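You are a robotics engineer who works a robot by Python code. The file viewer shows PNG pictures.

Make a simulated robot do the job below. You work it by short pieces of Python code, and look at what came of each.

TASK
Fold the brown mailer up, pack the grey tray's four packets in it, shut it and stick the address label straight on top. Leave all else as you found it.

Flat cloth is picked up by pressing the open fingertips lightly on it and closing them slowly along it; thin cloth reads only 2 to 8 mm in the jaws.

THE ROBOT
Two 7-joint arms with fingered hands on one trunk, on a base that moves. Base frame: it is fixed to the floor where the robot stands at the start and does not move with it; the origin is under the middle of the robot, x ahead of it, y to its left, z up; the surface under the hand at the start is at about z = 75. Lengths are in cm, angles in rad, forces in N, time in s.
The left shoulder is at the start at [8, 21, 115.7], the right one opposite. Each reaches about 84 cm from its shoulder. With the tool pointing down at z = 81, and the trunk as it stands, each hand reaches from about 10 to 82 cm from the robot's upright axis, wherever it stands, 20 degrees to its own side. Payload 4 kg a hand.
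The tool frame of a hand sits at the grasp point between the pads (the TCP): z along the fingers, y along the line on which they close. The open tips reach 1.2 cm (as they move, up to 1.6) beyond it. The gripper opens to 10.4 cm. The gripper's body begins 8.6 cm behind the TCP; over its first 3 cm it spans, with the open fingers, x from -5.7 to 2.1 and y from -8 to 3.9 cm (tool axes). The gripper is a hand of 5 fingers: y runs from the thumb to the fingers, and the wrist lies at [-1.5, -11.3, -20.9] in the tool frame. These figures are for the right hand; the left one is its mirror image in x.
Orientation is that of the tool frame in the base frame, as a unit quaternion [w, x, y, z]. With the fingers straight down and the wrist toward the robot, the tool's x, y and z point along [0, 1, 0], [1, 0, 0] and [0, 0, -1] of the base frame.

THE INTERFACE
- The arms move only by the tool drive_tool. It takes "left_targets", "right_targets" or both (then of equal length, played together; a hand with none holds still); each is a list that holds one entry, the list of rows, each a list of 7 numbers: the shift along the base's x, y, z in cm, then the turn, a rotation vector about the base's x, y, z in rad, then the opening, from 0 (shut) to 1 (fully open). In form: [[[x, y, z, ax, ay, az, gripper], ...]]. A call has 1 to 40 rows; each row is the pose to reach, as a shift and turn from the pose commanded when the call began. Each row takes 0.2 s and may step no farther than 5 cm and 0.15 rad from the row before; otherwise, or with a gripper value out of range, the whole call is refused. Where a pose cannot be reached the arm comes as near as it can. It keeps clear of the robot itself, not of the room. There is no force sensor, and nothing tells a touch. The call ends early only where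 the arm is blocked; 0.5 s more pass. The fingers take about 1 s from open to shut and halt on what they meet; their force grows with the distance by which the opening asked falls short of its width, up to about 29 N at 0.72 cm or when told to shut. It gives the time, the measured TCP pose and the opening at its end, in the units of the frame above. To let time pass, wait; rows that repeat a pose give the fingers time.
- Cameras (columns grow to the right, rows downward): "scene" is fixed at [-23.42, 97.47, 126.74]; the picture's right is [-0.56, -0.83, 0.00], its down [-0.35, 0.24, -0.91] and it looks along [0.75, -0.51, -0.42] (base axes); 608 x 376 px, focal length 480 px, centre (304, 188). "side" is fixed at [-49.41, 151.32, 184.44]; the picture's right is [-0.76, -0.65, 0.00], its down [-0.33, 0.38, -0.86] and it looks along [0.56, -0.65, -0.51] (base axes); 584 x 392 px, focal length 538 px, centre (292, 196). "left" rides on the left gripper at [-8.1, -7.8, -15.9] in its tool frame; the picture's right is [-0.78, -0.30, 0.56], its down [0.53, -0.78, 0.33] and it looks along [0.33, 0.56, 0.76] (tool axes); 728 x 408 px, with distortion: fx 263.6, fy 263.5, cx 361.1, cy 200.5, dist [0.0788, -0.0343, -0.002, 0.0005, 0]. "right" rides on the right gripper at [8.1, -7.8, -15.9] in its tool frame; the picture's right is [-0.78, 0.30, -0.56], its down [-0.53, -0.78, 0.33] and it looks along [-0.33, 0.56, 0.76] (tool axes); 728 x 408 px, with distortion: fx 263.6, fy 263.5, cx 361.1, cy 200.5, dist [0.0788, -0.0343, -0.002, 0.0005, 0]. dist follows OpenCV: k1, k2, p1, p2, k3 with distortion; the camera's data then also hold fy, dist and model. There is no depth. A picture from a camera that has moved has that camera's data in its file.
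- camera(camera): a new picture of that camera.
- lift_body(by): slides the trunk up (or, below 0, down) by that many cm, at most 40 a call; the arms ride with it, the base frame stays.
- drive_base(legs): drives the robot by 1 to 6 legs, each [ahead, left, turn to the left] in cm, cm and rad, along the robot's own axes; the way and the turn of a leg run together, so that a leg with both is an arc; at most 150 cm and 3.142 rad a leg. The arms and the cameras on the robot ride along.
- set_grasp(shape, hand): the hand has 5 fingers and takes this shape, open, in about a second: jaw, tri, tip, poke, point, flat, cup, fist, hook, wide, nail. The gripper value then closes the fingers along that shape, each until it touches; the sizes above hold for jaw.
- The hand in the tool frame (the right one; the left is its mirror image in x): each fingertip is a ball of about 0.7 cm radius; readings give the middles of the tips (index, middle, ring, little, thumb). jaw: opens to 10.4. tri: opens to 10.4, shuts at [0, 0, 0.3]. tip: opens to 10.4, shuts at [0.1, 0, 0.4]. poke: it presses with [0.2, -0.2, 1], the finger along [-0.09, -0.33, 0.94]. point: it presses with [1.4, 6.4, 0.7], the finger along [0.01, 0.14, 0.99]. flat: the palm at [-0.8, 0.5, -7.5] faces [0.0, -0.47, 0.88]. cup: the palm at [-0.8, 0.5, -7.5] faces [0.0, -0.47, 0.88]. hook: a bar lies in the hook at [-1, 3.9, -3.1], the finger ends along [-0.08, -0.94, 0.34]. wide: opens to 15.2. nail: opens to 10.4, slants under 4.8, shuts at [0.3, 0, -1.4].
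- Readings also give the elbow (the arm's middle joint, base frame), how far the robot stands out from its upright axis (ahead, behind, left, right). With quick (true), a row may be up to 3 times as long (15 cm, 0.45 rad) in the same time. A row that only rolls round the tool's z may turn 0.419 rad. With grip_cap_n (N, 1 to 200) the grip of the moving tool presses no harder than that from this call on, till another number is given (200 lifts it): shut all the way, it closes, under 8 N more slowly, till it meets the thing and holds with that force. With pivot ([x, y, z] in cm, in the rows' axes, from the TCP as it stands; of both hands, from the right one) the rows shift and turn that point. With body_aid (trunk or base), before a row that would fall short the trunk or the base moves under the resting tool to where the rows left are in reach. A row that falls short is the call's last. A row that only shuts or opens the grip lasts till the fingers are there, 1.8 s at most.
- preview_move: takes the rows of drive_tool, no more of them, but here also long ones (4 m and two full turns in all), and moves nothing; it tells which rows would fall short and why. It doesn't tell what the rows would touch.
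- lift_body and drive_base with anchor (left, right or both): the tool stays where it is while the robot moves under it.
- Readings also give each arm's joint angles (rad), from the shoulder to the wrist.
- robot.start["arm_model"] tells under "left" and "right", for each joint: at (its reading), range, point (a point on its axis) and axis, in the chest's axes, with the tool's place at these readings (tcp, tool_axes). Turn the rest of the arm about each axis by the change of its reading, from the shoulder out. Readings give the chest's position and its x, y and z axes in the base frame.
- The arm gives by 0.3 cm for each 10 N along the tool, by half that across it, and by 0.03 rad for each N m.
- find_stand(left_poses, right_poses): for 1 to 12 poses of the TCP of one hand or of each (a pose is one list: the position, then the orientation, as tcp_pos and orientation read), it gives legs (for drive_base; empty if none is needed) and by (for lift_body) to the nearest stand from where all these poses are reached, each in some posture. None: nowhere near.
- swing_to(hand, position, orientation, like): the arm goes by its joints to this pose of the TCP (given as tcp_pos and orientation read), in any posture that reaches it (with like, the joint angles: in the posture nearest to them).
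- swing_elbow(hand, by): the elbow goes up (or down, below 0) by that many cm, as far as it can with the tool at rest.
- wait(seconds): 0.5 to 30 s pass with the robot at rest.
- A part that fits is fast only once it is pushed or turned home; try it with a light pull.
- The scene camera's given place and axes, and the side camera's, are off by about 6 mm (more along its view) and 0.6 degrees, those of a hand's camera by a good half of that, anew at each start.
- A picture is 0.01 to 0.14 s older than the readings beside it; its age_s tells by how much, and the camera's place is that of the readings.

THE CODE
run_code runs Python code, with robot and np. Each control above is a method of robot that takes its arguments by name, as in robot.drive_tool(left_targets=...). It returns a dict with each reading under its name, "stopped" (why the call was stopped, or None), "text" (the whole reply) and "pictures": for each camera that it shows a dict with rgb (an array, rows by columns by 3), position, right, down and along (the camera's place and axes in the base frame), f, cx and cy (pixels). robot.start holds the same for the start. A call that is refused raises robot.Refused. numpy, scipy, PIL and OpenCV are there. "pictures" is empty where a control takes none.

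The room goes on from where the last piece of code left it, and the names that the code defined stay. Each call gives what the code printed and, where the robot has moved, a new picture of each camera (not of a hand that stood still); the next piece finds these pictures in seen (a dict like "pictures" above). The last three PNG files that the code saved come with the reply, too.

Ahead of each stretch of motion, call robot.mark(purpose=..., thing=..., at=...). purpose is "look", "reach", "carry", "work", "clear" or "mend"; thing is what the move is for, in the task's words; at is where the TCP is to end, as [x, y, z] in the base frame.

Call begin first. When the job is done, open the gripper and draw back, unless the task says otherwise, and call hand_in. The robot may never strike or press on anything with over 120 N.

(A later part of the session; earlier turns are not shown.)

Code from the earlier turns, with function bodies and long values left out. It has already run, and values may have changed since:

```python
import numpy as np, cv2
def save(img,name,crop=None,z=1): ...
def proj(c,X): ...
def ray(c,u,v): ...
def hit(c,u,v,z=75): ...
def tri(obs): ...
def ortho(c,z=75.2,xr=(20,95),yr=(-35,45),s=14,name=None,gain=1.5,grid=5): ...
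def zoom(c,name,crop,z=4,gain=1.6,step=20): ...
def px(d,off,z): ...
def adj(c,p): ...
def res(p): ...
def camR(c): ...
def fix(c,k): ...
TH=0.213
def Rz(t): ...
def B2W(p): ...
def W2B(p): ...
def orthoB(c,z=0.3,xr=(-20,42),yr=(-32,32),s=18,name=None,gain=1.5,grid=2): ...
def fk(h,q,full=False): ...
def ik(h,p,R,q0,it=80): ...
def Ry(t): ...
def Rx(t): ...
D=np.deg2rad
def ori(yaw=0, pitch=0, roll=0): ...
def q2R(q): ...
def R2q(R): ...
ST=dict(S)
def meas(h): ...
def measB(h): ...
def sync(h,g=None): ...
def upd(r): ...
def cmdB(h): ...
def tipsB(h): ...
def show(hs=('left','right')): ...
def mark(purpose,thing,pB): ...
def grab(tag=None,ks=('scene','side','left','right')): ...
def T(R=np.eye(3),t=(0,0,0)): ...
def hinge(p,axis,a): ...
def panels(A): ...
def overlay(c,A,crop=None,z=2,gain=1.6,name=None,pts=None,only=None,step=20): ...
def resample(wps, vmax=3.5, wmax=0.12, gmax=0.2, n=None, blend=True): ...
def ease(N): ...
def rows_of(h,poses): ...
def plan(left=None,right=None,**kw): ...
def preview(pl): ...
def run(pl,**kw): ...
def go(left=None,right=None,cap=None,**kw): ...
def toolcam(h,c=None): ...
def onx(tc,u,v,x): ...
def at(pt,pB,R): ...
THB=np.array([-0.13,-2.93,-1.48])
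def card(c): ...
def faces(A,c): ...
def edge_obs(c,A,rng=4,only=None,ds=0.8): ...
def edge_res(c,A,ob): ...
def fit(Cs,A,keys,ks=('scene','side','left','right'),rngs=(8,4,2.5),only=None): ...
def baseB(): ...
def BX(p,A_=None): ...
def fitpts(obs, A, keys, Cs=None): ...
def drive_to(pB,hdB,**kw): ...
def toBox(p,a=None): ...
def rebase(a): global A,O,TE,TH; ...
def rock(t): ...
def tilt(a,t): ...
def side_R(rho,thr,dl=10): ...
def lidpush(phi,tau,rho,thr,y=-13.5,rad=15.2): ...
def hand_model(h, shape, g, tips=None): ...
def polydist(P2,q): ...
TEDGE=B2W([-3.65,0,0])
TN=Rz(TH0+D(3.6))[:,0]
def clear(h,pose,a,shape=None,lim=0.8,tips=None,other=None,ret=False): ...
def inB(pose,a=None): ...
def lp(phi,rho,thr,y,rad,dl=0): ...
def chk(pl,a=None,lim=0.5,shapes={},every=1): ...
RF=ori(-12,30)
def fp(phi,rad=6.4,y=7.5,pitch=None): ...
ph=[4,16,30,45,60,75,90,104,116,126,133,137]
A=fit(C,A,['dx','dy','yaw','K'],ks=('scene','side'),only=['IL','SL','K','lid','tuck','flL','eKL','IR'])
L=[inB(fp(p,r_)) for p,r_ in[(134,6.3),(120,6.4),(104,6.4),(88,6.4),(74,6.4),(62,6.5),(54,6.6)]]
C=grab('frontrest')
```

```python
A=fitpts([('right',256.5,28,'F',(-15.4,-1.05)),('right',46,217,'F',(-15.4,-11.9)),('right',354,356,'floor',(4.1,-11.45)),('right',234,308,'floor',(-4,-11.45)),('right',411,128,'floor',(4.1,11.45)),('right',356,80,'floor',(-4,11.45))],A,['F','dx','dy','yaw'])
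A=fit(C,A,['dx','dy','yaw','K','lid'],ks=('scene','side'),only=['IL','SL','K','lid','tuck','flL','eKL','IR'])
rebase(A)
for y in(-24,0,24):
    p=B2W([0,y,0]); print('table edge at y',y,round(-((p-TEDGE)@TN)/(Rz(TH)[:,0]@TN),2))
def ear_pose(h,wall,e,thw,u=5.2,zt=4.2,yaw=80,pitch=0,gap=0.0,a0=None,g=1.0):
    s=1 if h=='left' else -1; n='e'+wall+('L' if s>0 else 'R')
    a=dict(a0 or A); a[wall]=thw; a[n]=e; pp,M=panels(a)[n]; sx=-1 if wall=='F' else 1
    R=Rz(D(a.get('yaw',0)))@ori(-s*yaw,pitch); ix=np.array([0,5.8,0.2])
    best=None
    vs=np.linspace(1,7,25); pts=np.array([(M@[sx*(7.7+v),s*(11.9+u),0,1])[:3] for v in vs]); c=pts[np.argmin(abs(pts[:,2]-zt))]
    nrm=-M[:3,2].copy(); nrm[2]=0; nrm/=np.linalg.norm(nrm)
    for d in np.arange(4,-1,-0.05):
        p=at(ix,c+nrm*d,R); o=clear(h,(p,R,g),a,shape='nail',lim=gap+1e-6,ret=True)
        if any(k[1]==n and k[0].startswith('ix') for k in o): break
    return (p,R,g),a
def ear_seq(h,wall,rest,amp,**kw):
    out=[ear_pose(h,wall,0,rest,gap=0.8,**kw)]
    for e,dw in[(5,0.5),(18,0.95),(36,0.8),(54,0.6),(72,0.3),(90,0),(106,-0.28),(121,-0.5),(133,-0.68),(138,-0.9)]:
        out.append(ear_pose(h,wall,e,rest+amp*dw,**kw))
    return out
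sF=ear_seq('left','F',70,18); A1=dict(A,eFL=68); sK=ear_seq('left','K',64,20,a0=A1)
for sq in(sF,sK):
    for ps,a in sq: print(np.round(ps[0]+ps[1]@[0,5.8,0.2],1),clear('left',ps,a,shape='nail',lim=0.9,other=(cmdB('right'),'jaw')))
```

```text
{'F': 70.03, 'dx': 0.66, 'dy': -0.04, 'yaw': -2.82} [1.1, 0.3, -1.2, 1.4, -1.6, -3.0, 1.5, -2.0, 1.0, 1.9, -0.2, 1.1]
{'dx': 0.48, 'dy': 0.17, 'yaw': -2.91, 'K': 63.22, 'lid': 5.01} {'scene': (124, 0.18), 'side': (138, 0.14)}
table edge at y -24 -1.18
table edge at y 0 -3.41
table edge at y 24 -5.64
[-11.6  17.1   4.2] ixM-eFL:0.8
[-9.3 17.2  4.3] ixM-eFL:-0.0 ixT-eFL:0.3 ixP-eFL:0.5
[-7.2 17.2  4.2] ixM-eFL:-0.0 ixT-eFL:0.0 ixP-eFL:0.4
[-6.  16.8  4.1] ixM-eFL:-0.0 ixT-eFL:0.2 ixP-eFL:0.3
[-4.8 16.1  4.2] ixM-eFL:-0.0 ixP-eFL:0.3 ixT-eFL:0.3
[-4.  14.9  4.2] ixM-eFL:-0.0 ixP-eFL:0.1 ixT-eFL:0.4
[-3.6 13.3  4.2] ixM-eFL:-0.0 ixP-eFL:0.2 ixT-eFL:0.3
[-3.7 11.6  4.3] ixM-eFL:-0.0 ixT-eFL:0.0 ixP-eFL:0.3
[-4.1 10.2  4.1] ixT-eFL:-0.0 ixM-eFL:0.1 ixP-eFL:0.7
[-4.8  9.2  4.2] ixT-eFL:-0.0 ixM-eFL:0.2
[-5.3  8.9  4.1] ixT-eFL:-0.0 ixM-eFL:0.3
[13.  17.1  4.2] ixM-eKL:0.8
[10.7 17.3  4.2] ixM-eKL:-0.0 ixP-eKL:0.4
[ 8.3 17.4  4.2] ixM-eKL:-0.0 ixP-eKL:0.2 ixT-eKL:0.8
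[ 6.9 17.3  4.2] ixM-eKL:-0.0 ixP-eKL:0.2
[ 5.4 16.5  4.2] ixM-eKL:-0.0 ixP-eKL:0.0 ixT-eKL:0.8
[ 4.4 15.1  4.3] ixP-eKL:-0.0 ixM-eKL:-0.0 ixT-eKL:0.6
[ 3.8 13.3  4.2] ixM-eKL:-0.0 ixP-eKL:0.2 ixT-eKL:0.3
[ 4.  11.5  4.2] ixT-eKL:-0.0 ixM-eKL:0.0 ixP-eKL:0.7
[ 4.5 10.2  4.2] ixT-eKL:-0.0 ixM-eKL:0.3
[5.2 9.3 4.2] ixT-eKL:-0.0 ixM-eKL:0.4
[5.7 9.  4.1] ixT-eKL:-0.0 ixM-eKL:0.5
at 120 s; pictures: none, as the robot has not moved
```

```python
p0,R0,_=cmdB('left'); st=sF[0][0]
pl=plan(left=[(p0+[-1.5,2,4.5],ori(-20,15),0.6),(st[0]+[-1.5,-3,5.5],ori(-65,3),1.0),(st[0]+[-0.5,0,1.5],st[1],1.0),st])
chk(pl,lim=0.8); r=preview({'left':pl['left']+[s[0] for s in sF[1:]]})
if 'every row' in r['text']:
    mark('reach','front left ear of the brown mailer',st[0])
    r=run(pl); print(ST['left_fingertips'])
    mark('work','front left ear of the brown mailer',sF[-1][0][0])
    r=run({'left':[s[0] for s in sF[1:]]}); show()
    C=grab('earFL')
    overlay(C['scene'],sF[-1][1],(400,140,608,310),5,name='a.png')
    _=overlay(C['right'],sF[-1][1],(150,0,500,308),3,name='c.png',gain=2.2)
```

```text
11  L[-12.6, 22.8, 4.4] ixM-eFL:0.8
every row is in reach
left fingertips at the last pose, as now bent (base frame): [[20.4, 16.2, 80.8], [20.2, 19.6, 84.1], [21.6, 20.5, 84.9], [22.6, 20.9, 85.6], [18.4, 21.7, 80.9]]
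[[-0.02, 5.48, 0.42], [0.94, -0.41, -4.76], [2.44, -0.72, -5.45], [3.59, -0.83, -6.22], [0.04, -5.93, 0.13]]
left nail tcpB [-6.33 14.53  4.43] err [-0.02 -0.05  0.09] rot err [ 0.002 -0.004  0.002] w 9.86
   tips tool [[-0.05, 5.91, 0.24], [0.94, -0.41, -4.76], [2.44, -0.72, -5.45], [3.59, -0.83, -6.22], [0.04, -5.93, 0.13]]
   tips B [[-5.34, 8.71, 4.18], [-5.5, 15.09, 9.19], [-4.08, 15.66, 9.89], [-2.97, 15.97, 10.67], [-7.33, 20.38, 4.31]]
   q [-1.759, -0.401, 1.623, 1.712, 1.021, -1.522, -1.26] elbowB [-36.1  29.8  19.1]
right jaw tcpB [ 1.76 -5.49  1.41] err [0.05 0.1  0.69] rot err [ 0.004 -0.002 -0.   ] w 7.03
   tips tool [[0.49, 4.24, 0.39], [-1.04, 4.29, 0.36], [-2.7, 4.48, 0.01], [-4.35, 4.6, -1.38], [0.09, -4.24, 0.3]]
   tips B [[1.35, -1.24, 1.04], [2.88, -1.22, 1.07], [4.54, -1.07, 1.42], [6.19, -0.98, 2.82], [1.59, -9.73, 1.09]]
   q [0.483, 0.321, -0.773, 1.424, 0.824, -1.405, -1.203] elbowB [-24.5 -28.1  17.7]
base [-41.8  -3.5] 0.089 chest z 121.79 t 126.4
at 126 s; pictures: scene, left, side, a.png, c.png
```

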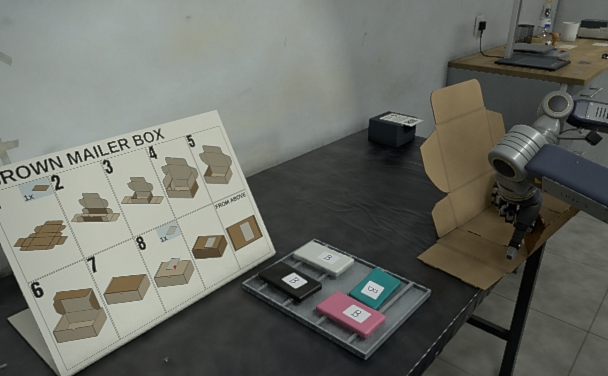

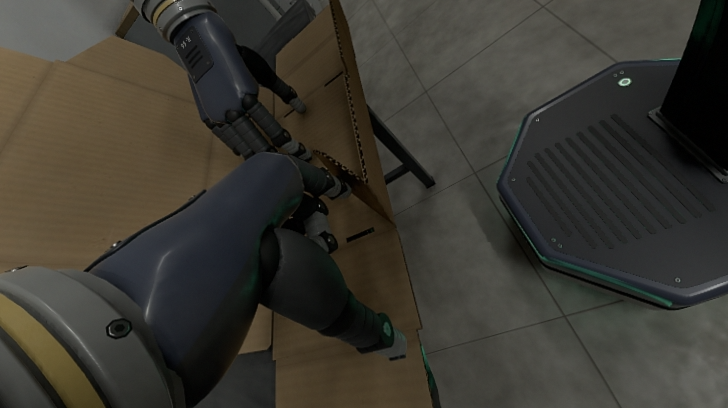

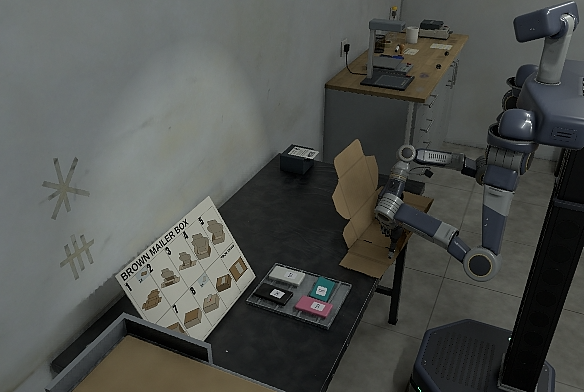

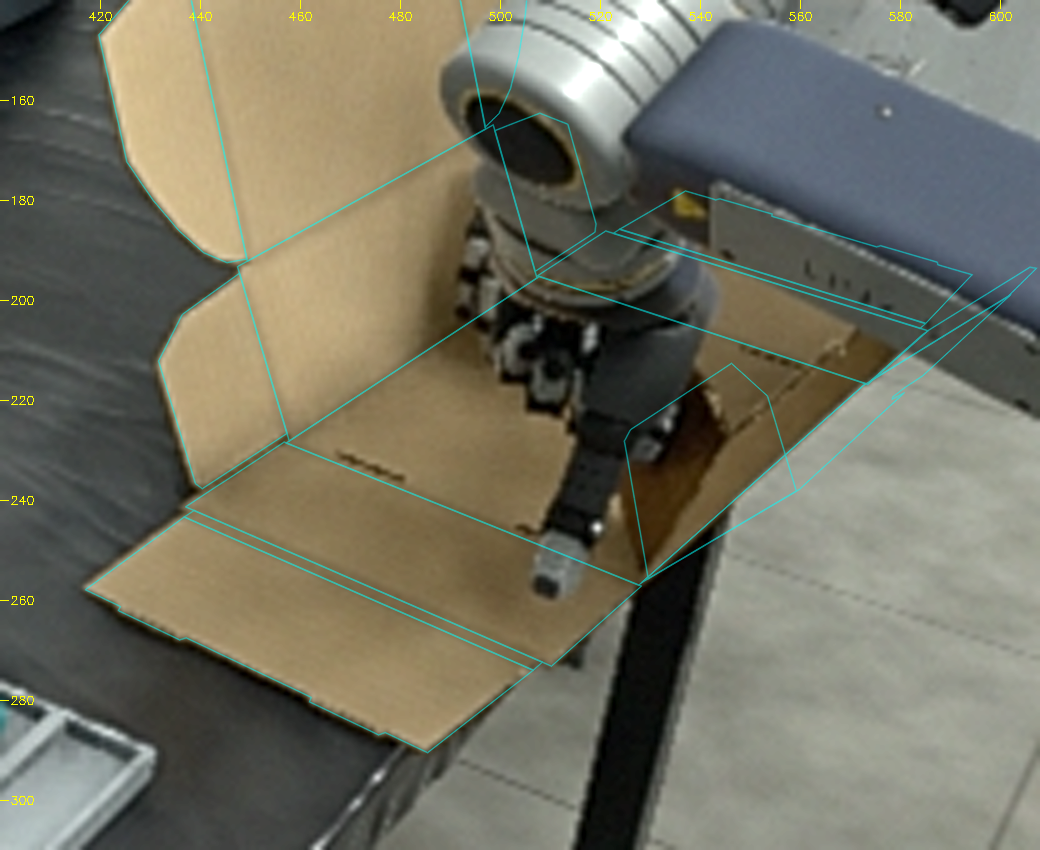

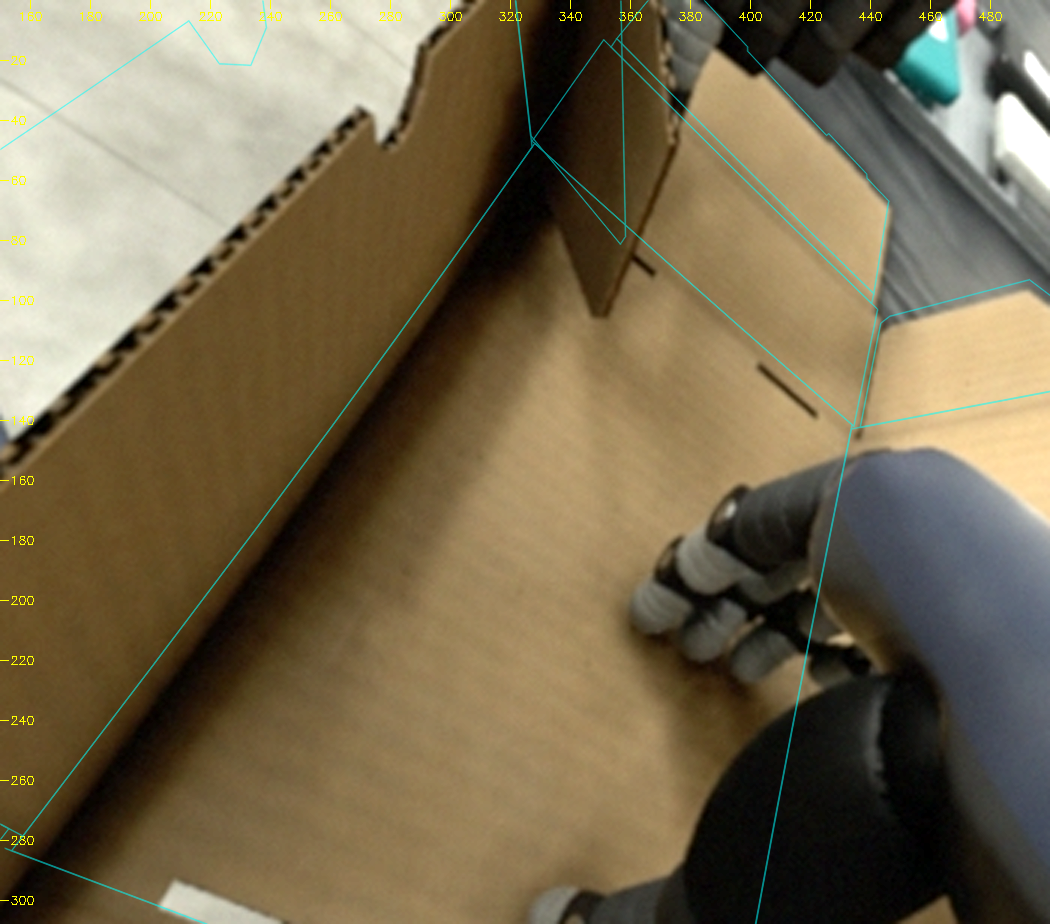

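```python
a=fitpts([('right',273,36,'F',(-15.4,-1.05)),('right',349,105,'eFL',(-8.1,18.9)),('right',374,48,'eFL',(-13.7,19.05)),('left',314,151,'eFL',(-13.7,19.05,0))],dict(A,F=75,eFL=150),['F','eFL'])
overlay(C['left'],a,(260,60,440,260),5,name='a.png',gain=2.5)
_=overlay(C['right'],a,(250,0,450,150),5,name='c.png',gain=2.2)
```

```text
{'F': 77.78, 'eFL': 145.71} [4.9, -4.0, -2.4, -3.6, -0.3, -5.2, 1.0, 5.9]
at 126 s; pictures: a.png, c.png
```

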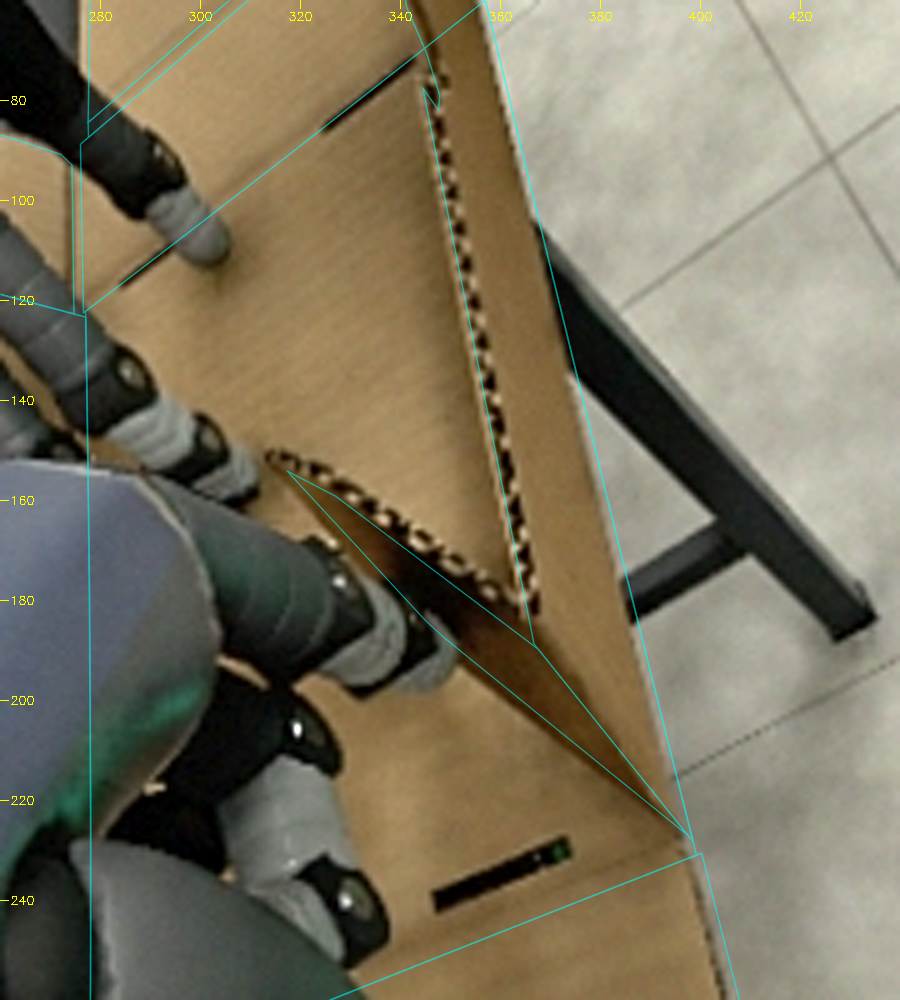

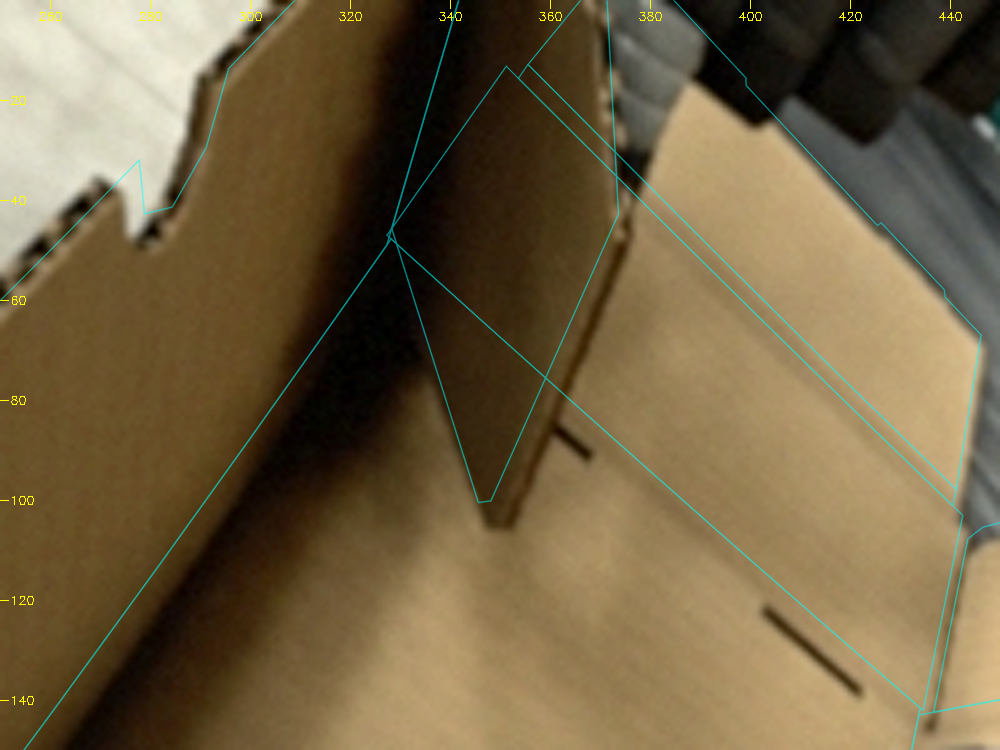

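```python
sq=[ear_pose('left','F',e,f) for e,f in[(156,75),(167,72),(176,69)]]
for ps,a in sq: print(np.round(ps[0]+ps[1]@[0,5.8,0.2],1),clear('left',ps,a,shape='nail',lim=0.9))
r=run({'left':[s[0] for s in sq]}); show(['left'])
C=grab('earFL2')
overlay(C['left'],sq[-1][1],(260,60,440,260),5,name='a.png',gain=2.5)
_=overlay(C['right'],sq[-1][1],(200,0,400,150),5,name='c.png',gain=2.2)
```

```text
[-5.5  7.6  4.1] ixT-eFL:-0.0 ixM-eFL:0.1 ixP-eFL:0.4
[-6.6  7.1  4.1] ixT-eFL:-0.0 ixM-eFL:0.1 ixP-eFL:0.6
[-7.6  6.8  4.1] ixT-eFL:-0.0 ixM-eFL:0.2 ixT-F:0.6 ixP-eFL:0.9 ixM-F:0.9
left nail tcpB [-8.79 12.52  4.29] err [-0.14  0.02  0.01] rot err [ 0.002 -0.004  0.002] w 9.04
   tips tool [[-0.01, 5.8, 0.22], [0.94, -0.41, -4.76], [2.44, -0.72, -5.45], [3.59, -0.83, -6.22], [0.04, -5.93, 0.13]]
   tips B [[-7.78, 6.81, 4.06], [-7.96, 13.08, 9.05], [-6.54, 13.64, 9.75], [-5.43, 13.95, 10.53], [-9.79, 18.36, 4.17]]
   q [-1.546, -0.321, 1.417, 1.803, 0.937, -1.541, -1.251] elbowB [-38.6  27.6  18.7]
base [-41.8  -3.5] 0.089 chest z 121.72 t 127.5
at 128 s; pictures: scene, left, side, a.png, c.png
```

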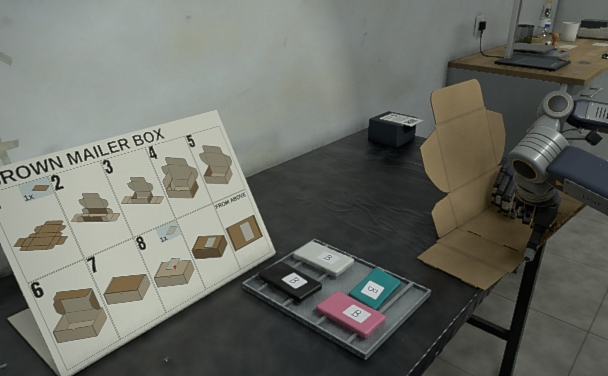

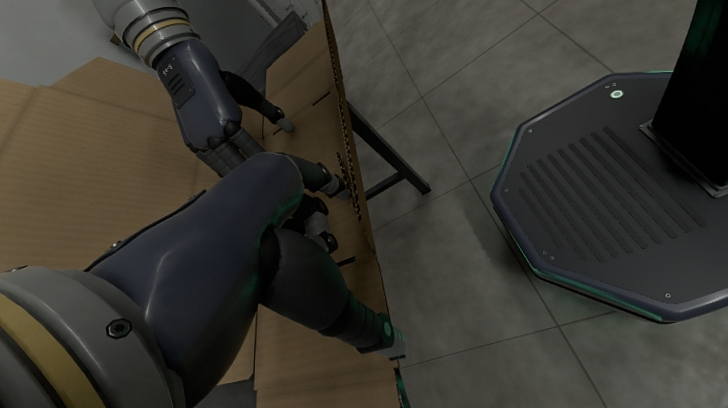

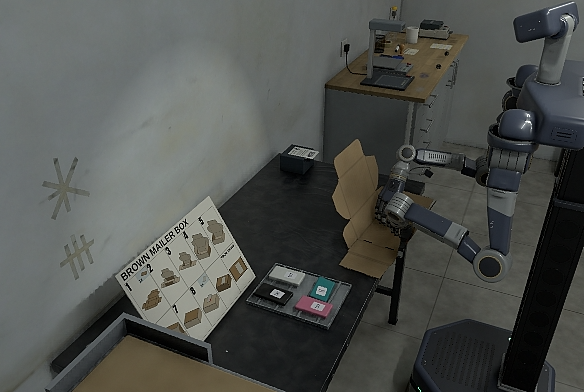

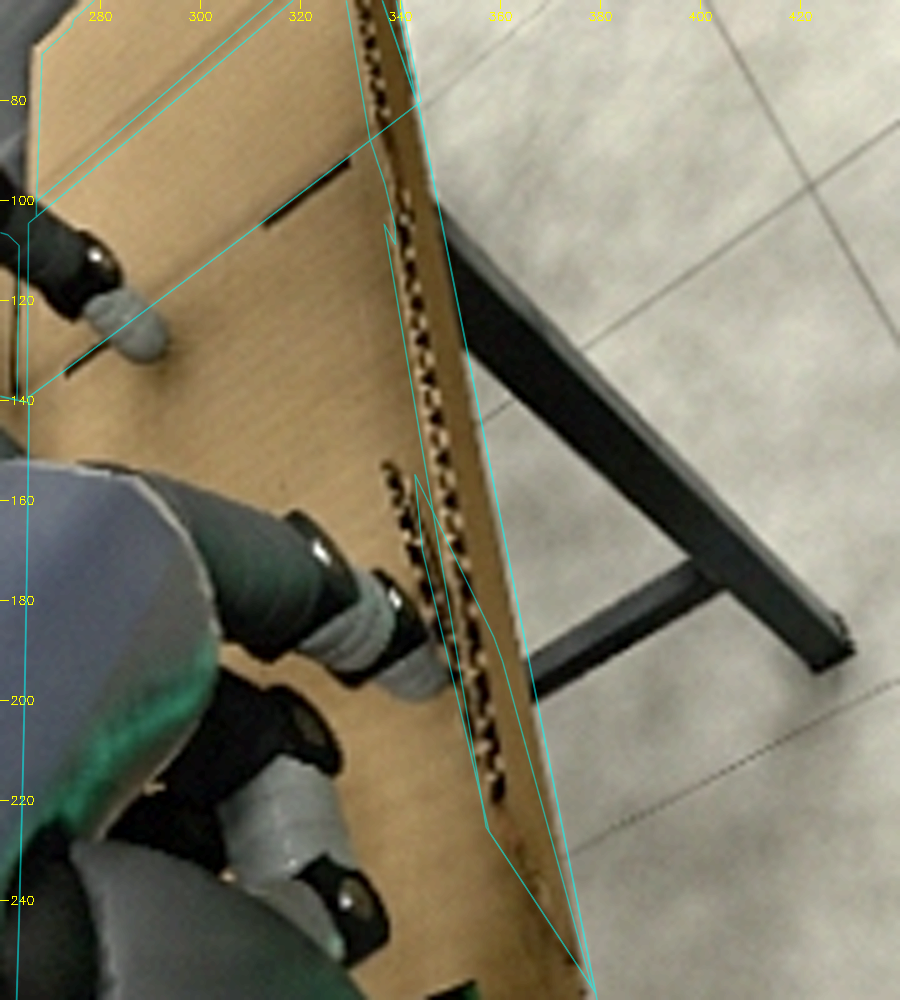

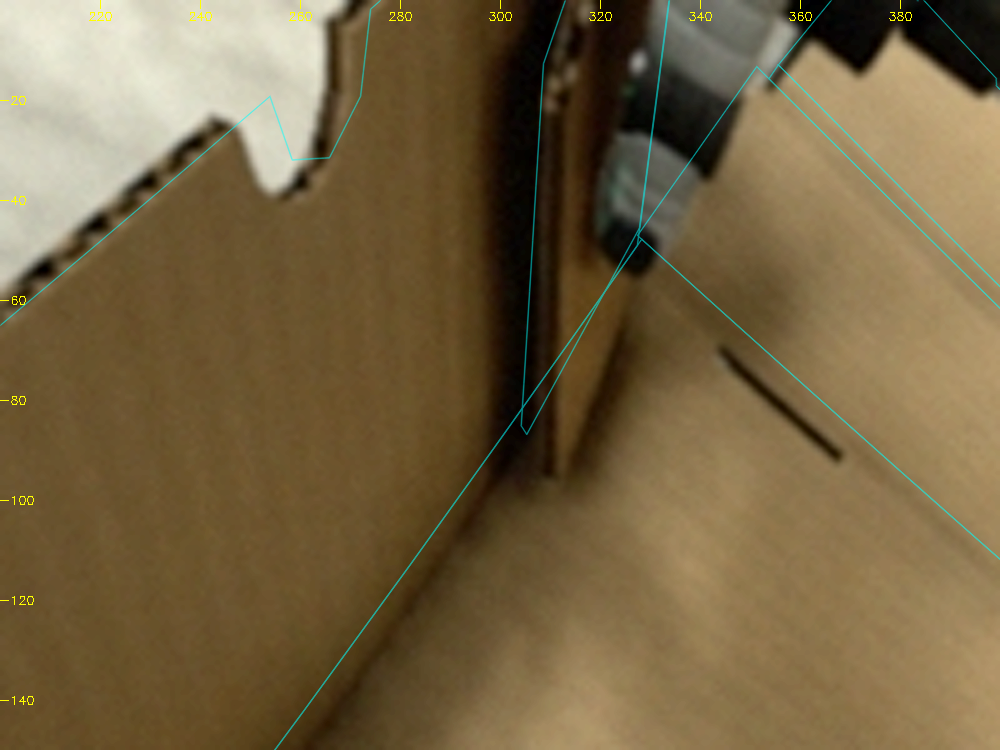

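```python
A.update(F=70,eFL=86)
back=[ear_pose('left','F',e,70,gap=0.2)[0] for e in(155,130,105,85)]
st=sK[0][0]; IX=np.array([0,5.8,0.2]); Rr=st[1]
pl=plan(left=back+[(at(IX,(-1.0,17,4.2),Rr),Rr,1.0),(at(IX,(8,21.3,4.2),Rr),Rr,1.0),(at(IX,(13.2,21,4.2),Rr),Rr,1.0),st],vmax=3)
chk({'left':pl['left'][4:]},lim=0.7); r=preview(pl)
if 'every row' in r['text']:
    mark('reach','back left ear of the brown mailer',st[0])
    r=run(pl); show(['left'])
    C=grab('earFLrest')
    overlay(C['left'],A,(240,0,600,300),3,name='a.png',gain=2.5)
    _=overlay(C['right'],A,(200,0,500,200),4,name='c.png',gain=2.2)
```

```text
every row is in reach
left fingertips at the last pose, as now bent (base frame): [[37.8, 25.8, 79.0], [36.8, 31.1, 84.1], [38.1, 31.9, 84.9], [39.1, 32.4, 85.7], [34.0, 35.9, 79.2]]
left nail tcpB [11.92 22.88  4.4 ] err [-0.11  0.07 -0.01] rot err [ 0.002 -0.002  0.   ] w 9.86
   tips tool [[-0.01, 5.8, 0.22], [0.94, -0.41, -4.76], [2.44, -0.72, -5.45], [3.59, -0.83, -6.22], [0.04, -5.93, 0.13]]
   tips B [[12.92, 17.17, 4.17], [12.77, 23.44, 9.16], [14.19, 24.0, 9.86], [15.3, 24.31, 10.63], [10.93, 28.73, 4.28]]
   q [0.337, 0.773, -0.225, 0.796, 0.798, -1.613, -1.658] elbowB [-17.6  26.5  24. ]
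base [-41.8  -3.5] 0.089 chest z 121.76 t 135.6
at 136 s; pictures: scene, left, side, a.png, c.png
```

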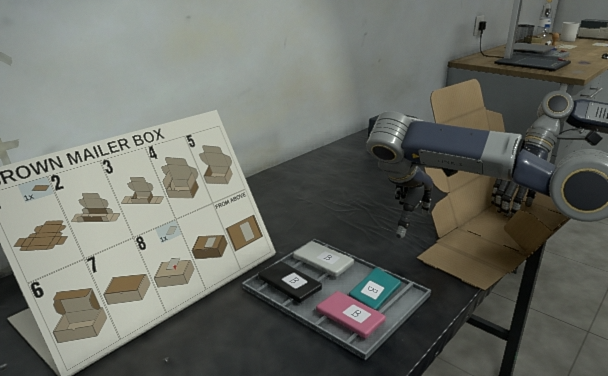

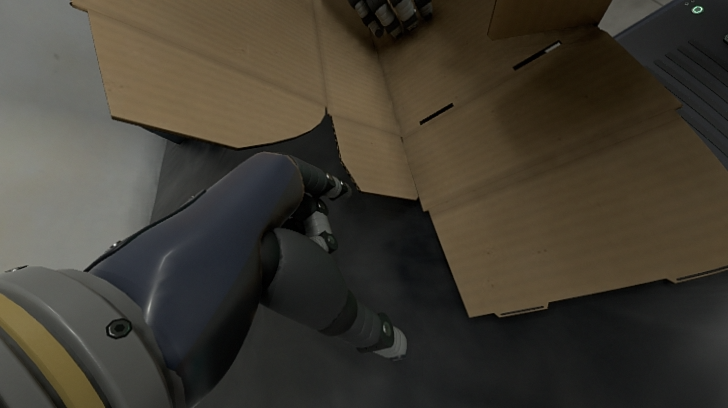

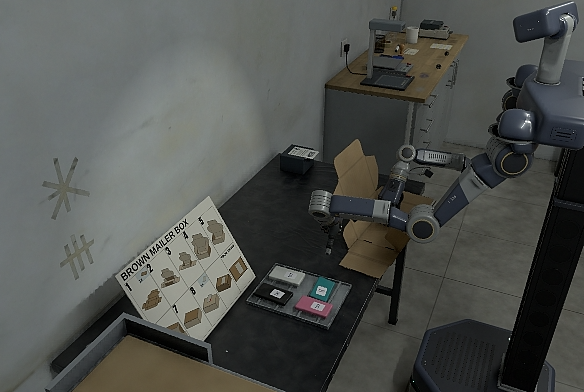

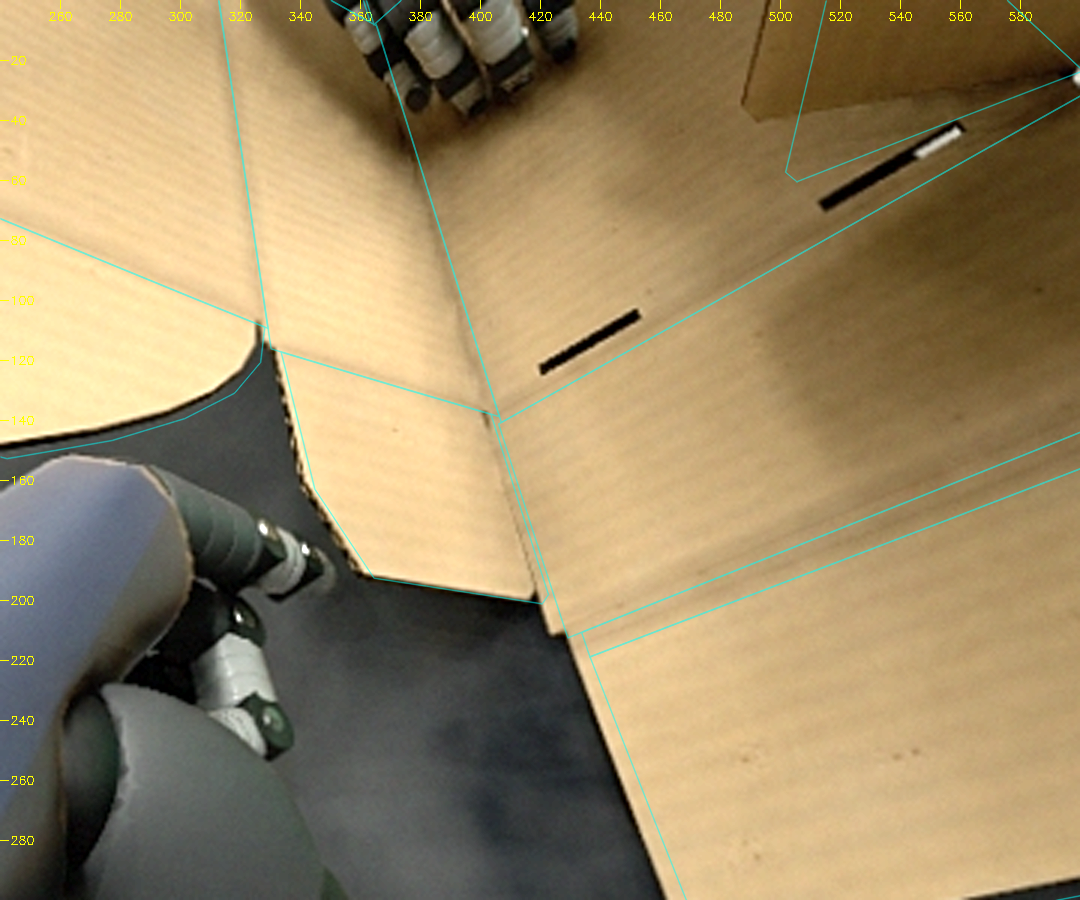

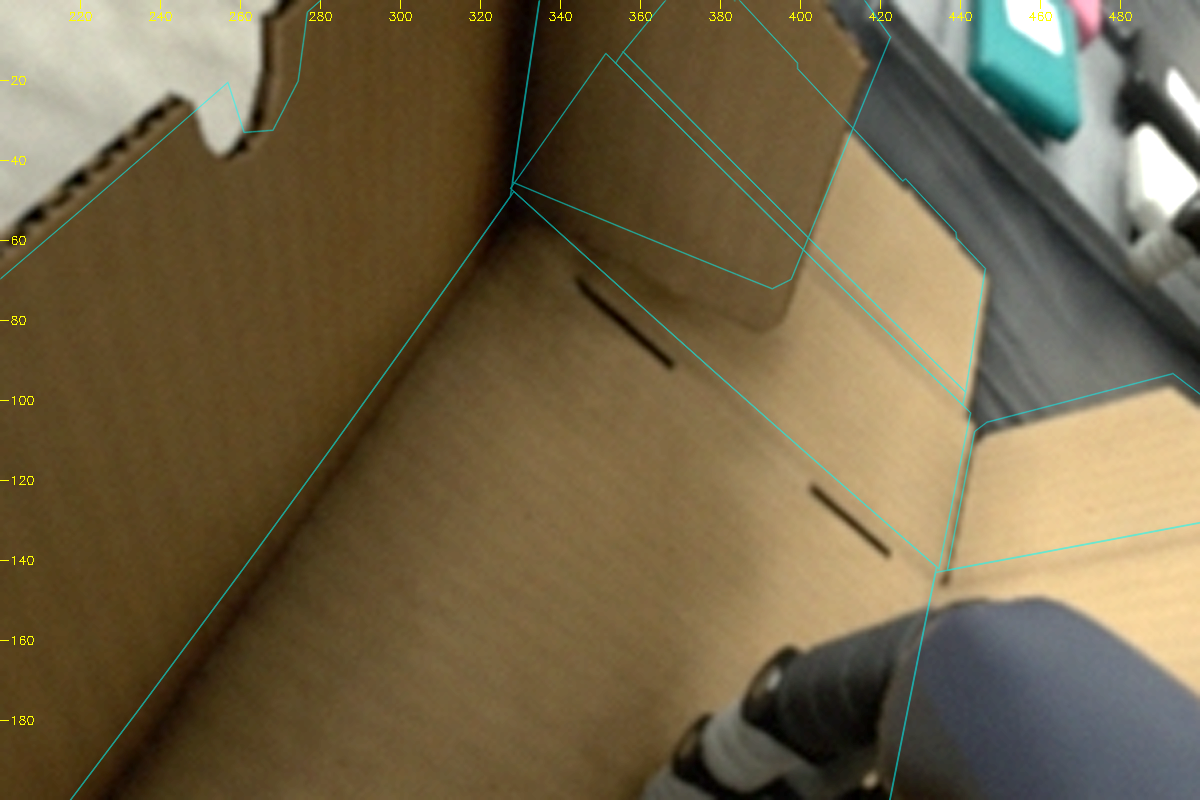

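```python
ZH=0.15
A=fitpts([('right',246,25,'F',(-15.4,-1.05)),('right',392,82,'eFL',(-8.1,18.9)),('right',416,17,'eFL',(-13.7,19.05)),('left',490,37,'eFL',(-8.1,18.9,0))],dict(A,F=68,eFL=104),['F','eFL'])
sq=[ear_pose('left','K',e,k) for e,k in[(5,68),(20,72),(38,72),(56,71),(74,70),(92,69),(110,68),(126,67),(141,66),(153,65)]]
for ps,a in sq: print(np.round(ps[0]+ps[1]@IX,1),clear('left',ps,a,shape='nail',lim=0.7,other=(cmdB('right'),'jaw')))
mark('work','back left ear of the brown mailer',sq[-1][0][0])
r=run({'left':[s[0] for s in sq]}); show(['left'])
C=grab('earKL')
overlay(C['left'],sq[-1][1],(200,0,520,260),4,name='a.png',gain=2.5)
_=overlay(C['right'],sq[-1][1],(300,0,560,200),4,name='c.png',gain=2.2)
```

```text
{'F': 66.7, 'eFL': 103.89} [4.2, -4.4, -4.0, -0.5, -4.6, -1.9, 6.1, 2.6]
[11.2 17.3  4.2] ixM-eKL:-0.0 ixP-eKL:0.6
[ 9.3 17.6  4.2] ixM-eKL:-0.0 ixP-eKL:0.4
[ 7.3 17.3  4.2] ixM-eKL:-0.0 ixP-eKL:0.1
[ 5.6 16.4  4.1] ixP-eKL:-0.0 ixM-eKL:-0.0
[ 4.2 14.8  4.2] ixP-eKL:-0.0 ixM-eKL:-0.0 ixT-eKL:0.6
[ 3.6 12.9  4.1] ixM-eKL:-0.0 ixT-eKL:0.2 ixP-eKL:0.2
[ 3.7 11.   4.1] ixT-eKL:-0.0 ixM-eKL:0.0 ixP-eKL:0.6
[4.3 9.6 4.1] ixT-eKL:-0.0 ixM-eKL:0.2
[5.2 8.5 4.3] ixT-eKL:-0.0 ixM-eKL:0.3
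[6.1 7.8 4.1] ixT-eKL:-0.0 ixM-eKL:0.4
left nail tcpB [ 5.05 13.62  4.33] err [-0.01  0.15 -0.02] rot err [-0.    -0.004 -0.002] w 9.15
   tips tool [[0.09, 5.33, 0.31], [0.94, -0.41, -4.76], [2.44, -0.72, -5.45], [3.59, -0.83, -6.22], [0.04, -5.93, 0.13]]
   tips B [[6.06, 8.38, 4.02], [5.89, 14.18, 9.09], [7.31, 14.74, 9.79], [8.42, 15.05, 10.56], [4.07, 19.46, 4.2]]
   q [0.269, 0.454, -0.278, 1.283, 0.766, -1.637, -1.419] elbowB [-24.9  22.3  18.8]
base [-41.8  -3.5] 0.089 chest z 121.8 t 138.7
at 139 s; pictures: scene, left, side, a.png, c.png
```

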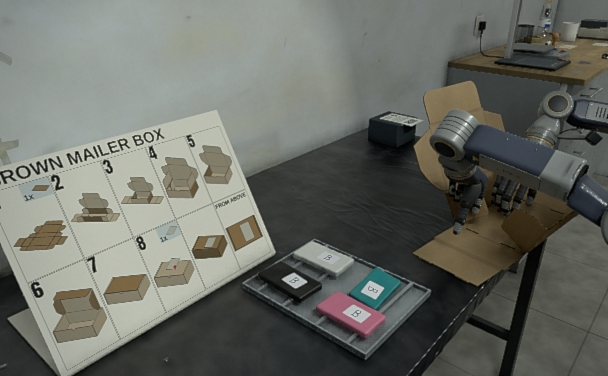

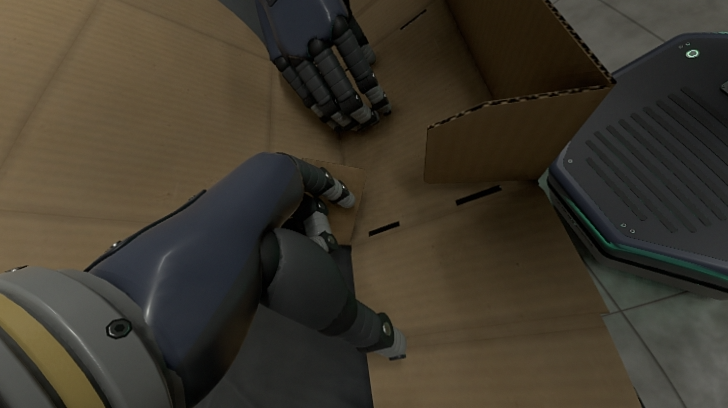

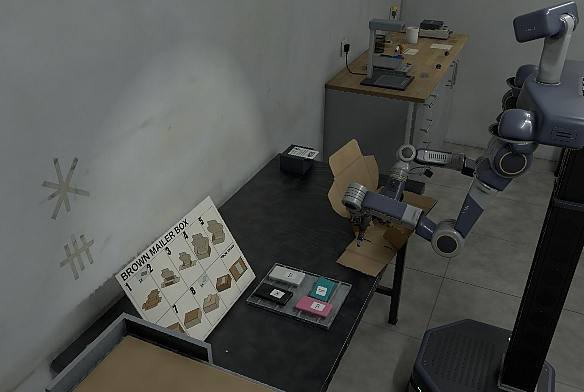

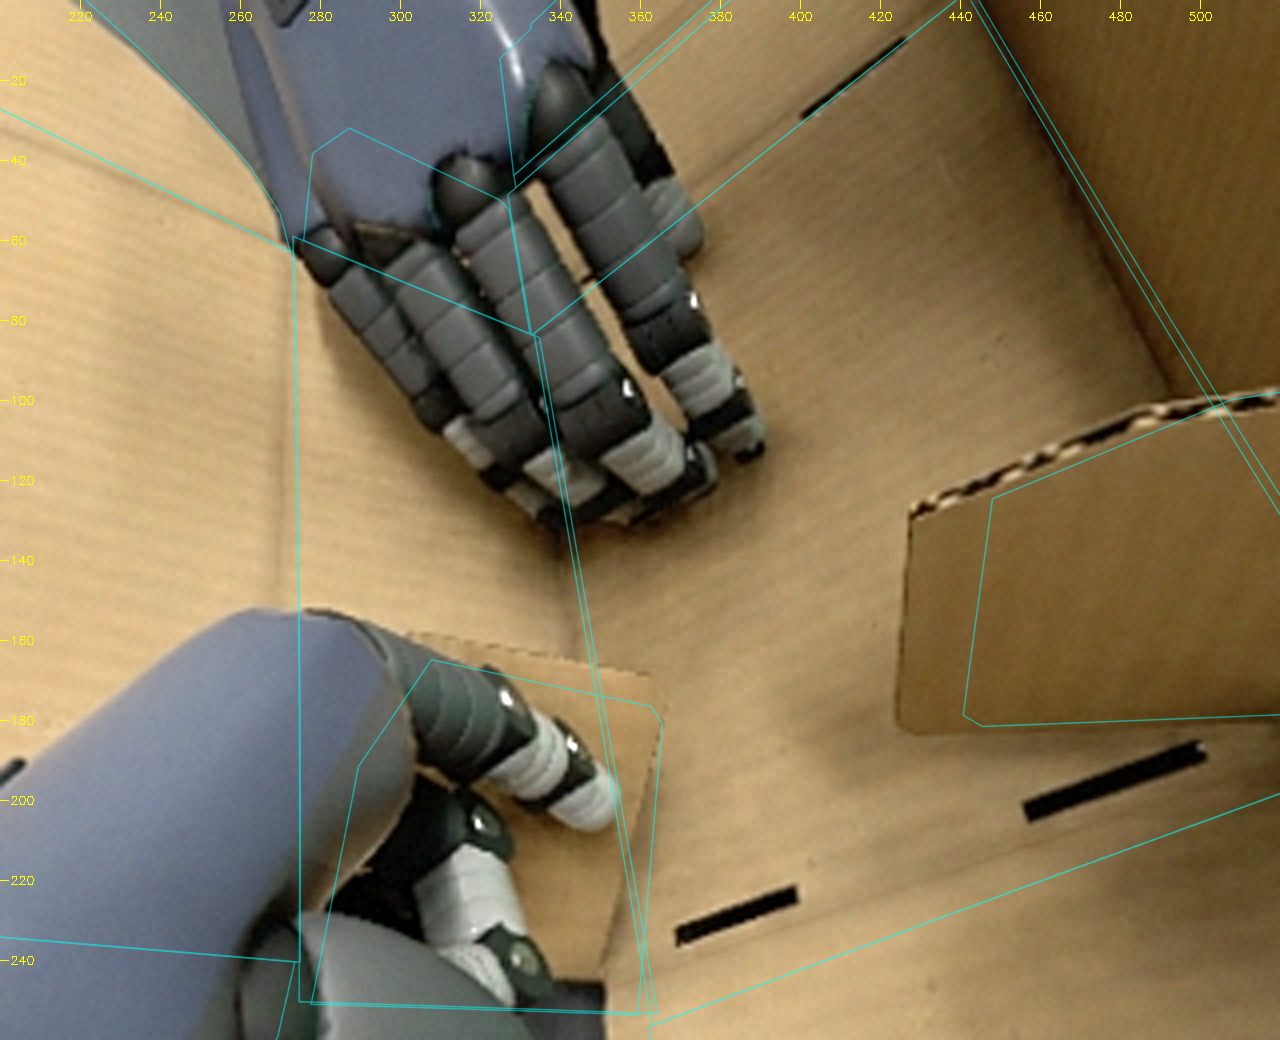

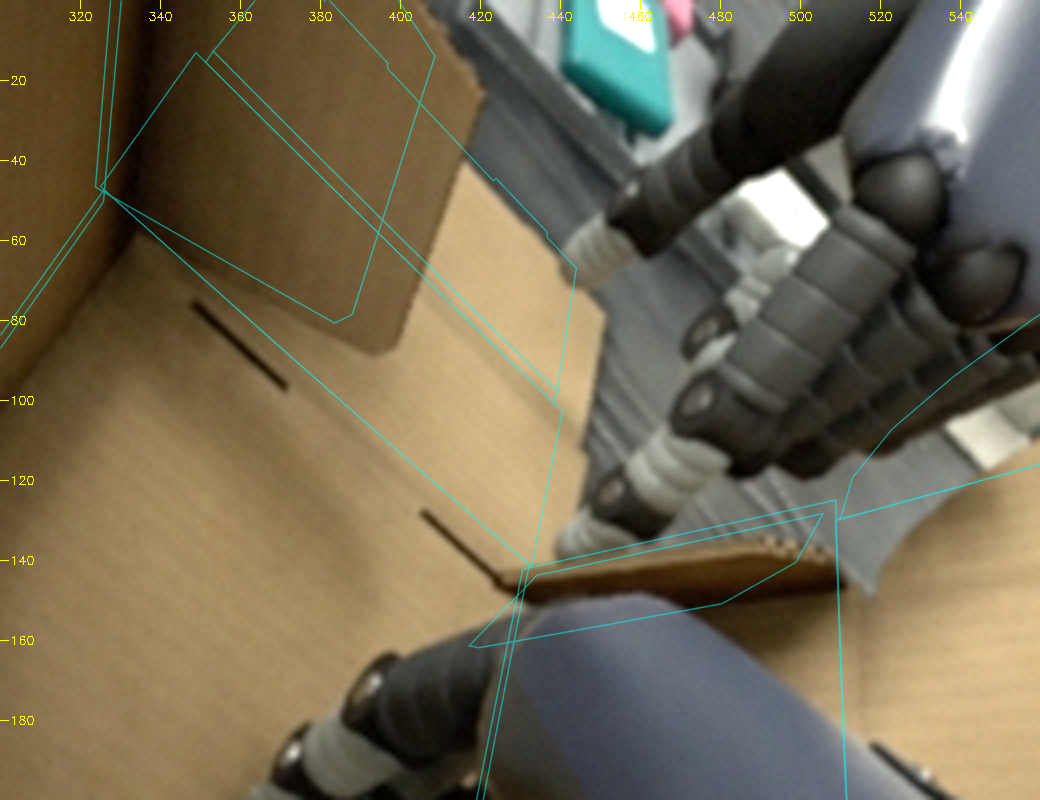

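```python
A.update(K=61,eKL=148,dx=0.3,yaw=-2)
A=fit(C,A,['dx','dy','yaw','K','lid'],ks=('scene','side'),only=['IL','SL','K','lid','tuck','flL','IR'])
a=fitpts([('left',384,229,'floor',(4.1,11.45)),('left',479,195,'floor',(-4,11.45)),('left',413,20,'floor',(-4,-11.45)),('right',415,137,'floor',(4.1,11.45)),('right',360,86,'floor',(-4,11.45)),('left',427,129,'eFL',(-13.7,19.05,0)),('left',425,182,'eFL',(-8.1,18.9,0)),('right',396,88,'eFL',(-8.1,18.9)),('right',421,24,'eFL',(-13.7,19.05)),('left',364,171,'eKL',(8.1,18.9,0)),('right',423,145,'eKL',(8.1,18.9))],A,['dx','dy','yaw','F','eFL','eKL'])
print(ST['right_fingertips'],measB('right')[0]-cmdB('right')[0],ST['right_gripper_width'])
_=overlay(C['left'],a,(200,0,620,300),3,name='a.png',gain=2.5)
```

```text
{'dx': 0.39, 'dy': -0.47, 'yaw': -2.35, 'K': 60.65, 'lid': 2.79} {'scene': (118, 0.19), 'side': (141, 0.16)}
{'dx': 0.49, 'dy': -0.91, 'yaw': -2.86, 'F': 65.35, 'eFL': 101.54, 'eKL': 131.56} [-1.2, -0.8, -4.0, 0.6, -0.3, 1.0, -0.3, 1.6, -0.5, 2.4, 2.3, 1.7, 1.6, 1.3, -2.5, 2.1, -3.9, 0.1, 3.8, 3.3, -2.0, 2.7]
[[0.48, 3.9, 0.47], [-1.11, 4.32, 0.4], [-2.7, 4.48, 0.01], [-4.35, 4.6, -1.38], [0.04, -4.4, 0.31]] [0.19025818 0.02956388 0.84      ] 7.09
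at 139 s; pictures: a.png
```

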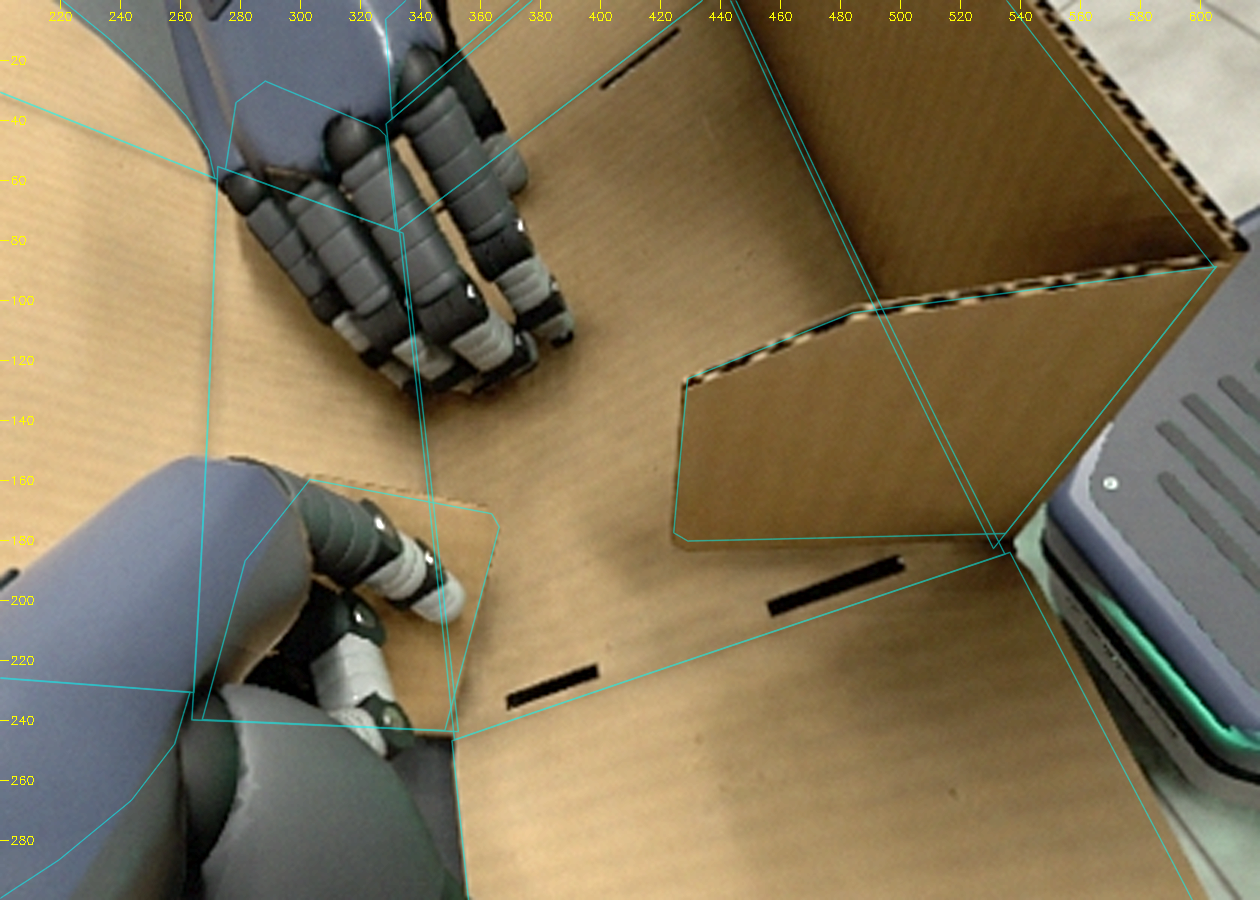

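```python
A.update(dx=0.45,dy=-0.65,yaw=-2.55,F=65.5,eFL=102,eKL=132,K=60.6,lid=2.8)
sq=[ear_pose('left','K',e,k) for e,k in[(147,60),(158,59)]]
for ps,a in sq: print(np.round(ps[0]+ps[1]@IX,1),clear('left',ps,a,shape='nail',lim=1.5,other=(cmdB('right'),'jaw')))
r=run({'left':[s[0] for s in sq]}); show(['left'])
C=grab('earKL2')
A=fit(C,A,['dx','dy','yaw','K','lid'],ks=('scene','side'),only=['IL','SL','K','lid','tuck','flL','IR'])
overlay(C['left'],dict(A,eKL=156),(200,60,520,300),4,name='a.png',gain=2.5)
_=overlay(C['right'],dict(A,eKL=156),(380,60,560,200),5,name='c.png',gain=2.2)
```

```text
[6.8 7.2 4.2] ixT-eKL:-0.0 ixM-eKL:0.4
[7.7 6.6 4.2] ixT-eKL:-0.0 ixM-eKL:0.5 ltP-flL:1.4 ltM-flL:1.4
left nail tcpB [ 6.77 12.43  4.34] err [-0.15  0.13 -0.08] rot err [ 0.002 -0.004  0.   ] w 8.99
   tips tool [[-0.11, 4.79, 0.49], [0.94, -0.41, -4.76], [2.44, -0.72, -5.45], [3.59, -0.83, -6.22], [0.04, -5.93, 0.13]]
   tips B [[7.29, 7.67, 3.84], [7.63, 12.95, 9.1], [9.08, 13.45, 9.8], [10.2, 13.71, 10.58], [6.05, 18.32, 4.22]]
   q [0.223, 0.524, -0.288, 1.189, 0.785, -1.616, -1.433] elbowB [-22.8  22.7  19.9]
base [-41.8  -3.5] 0.089 chest z 121.8 t 141.7
{'dx': 0.36, 'dy': -0.46, 'yaw': -2.41, 'K': 49.25, 'lid': 2.73} {'scene': (119, 0.2), 'side': (144, 0.15)}
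at 142 s; pictures: scene, left, side, a.png, c.png
```

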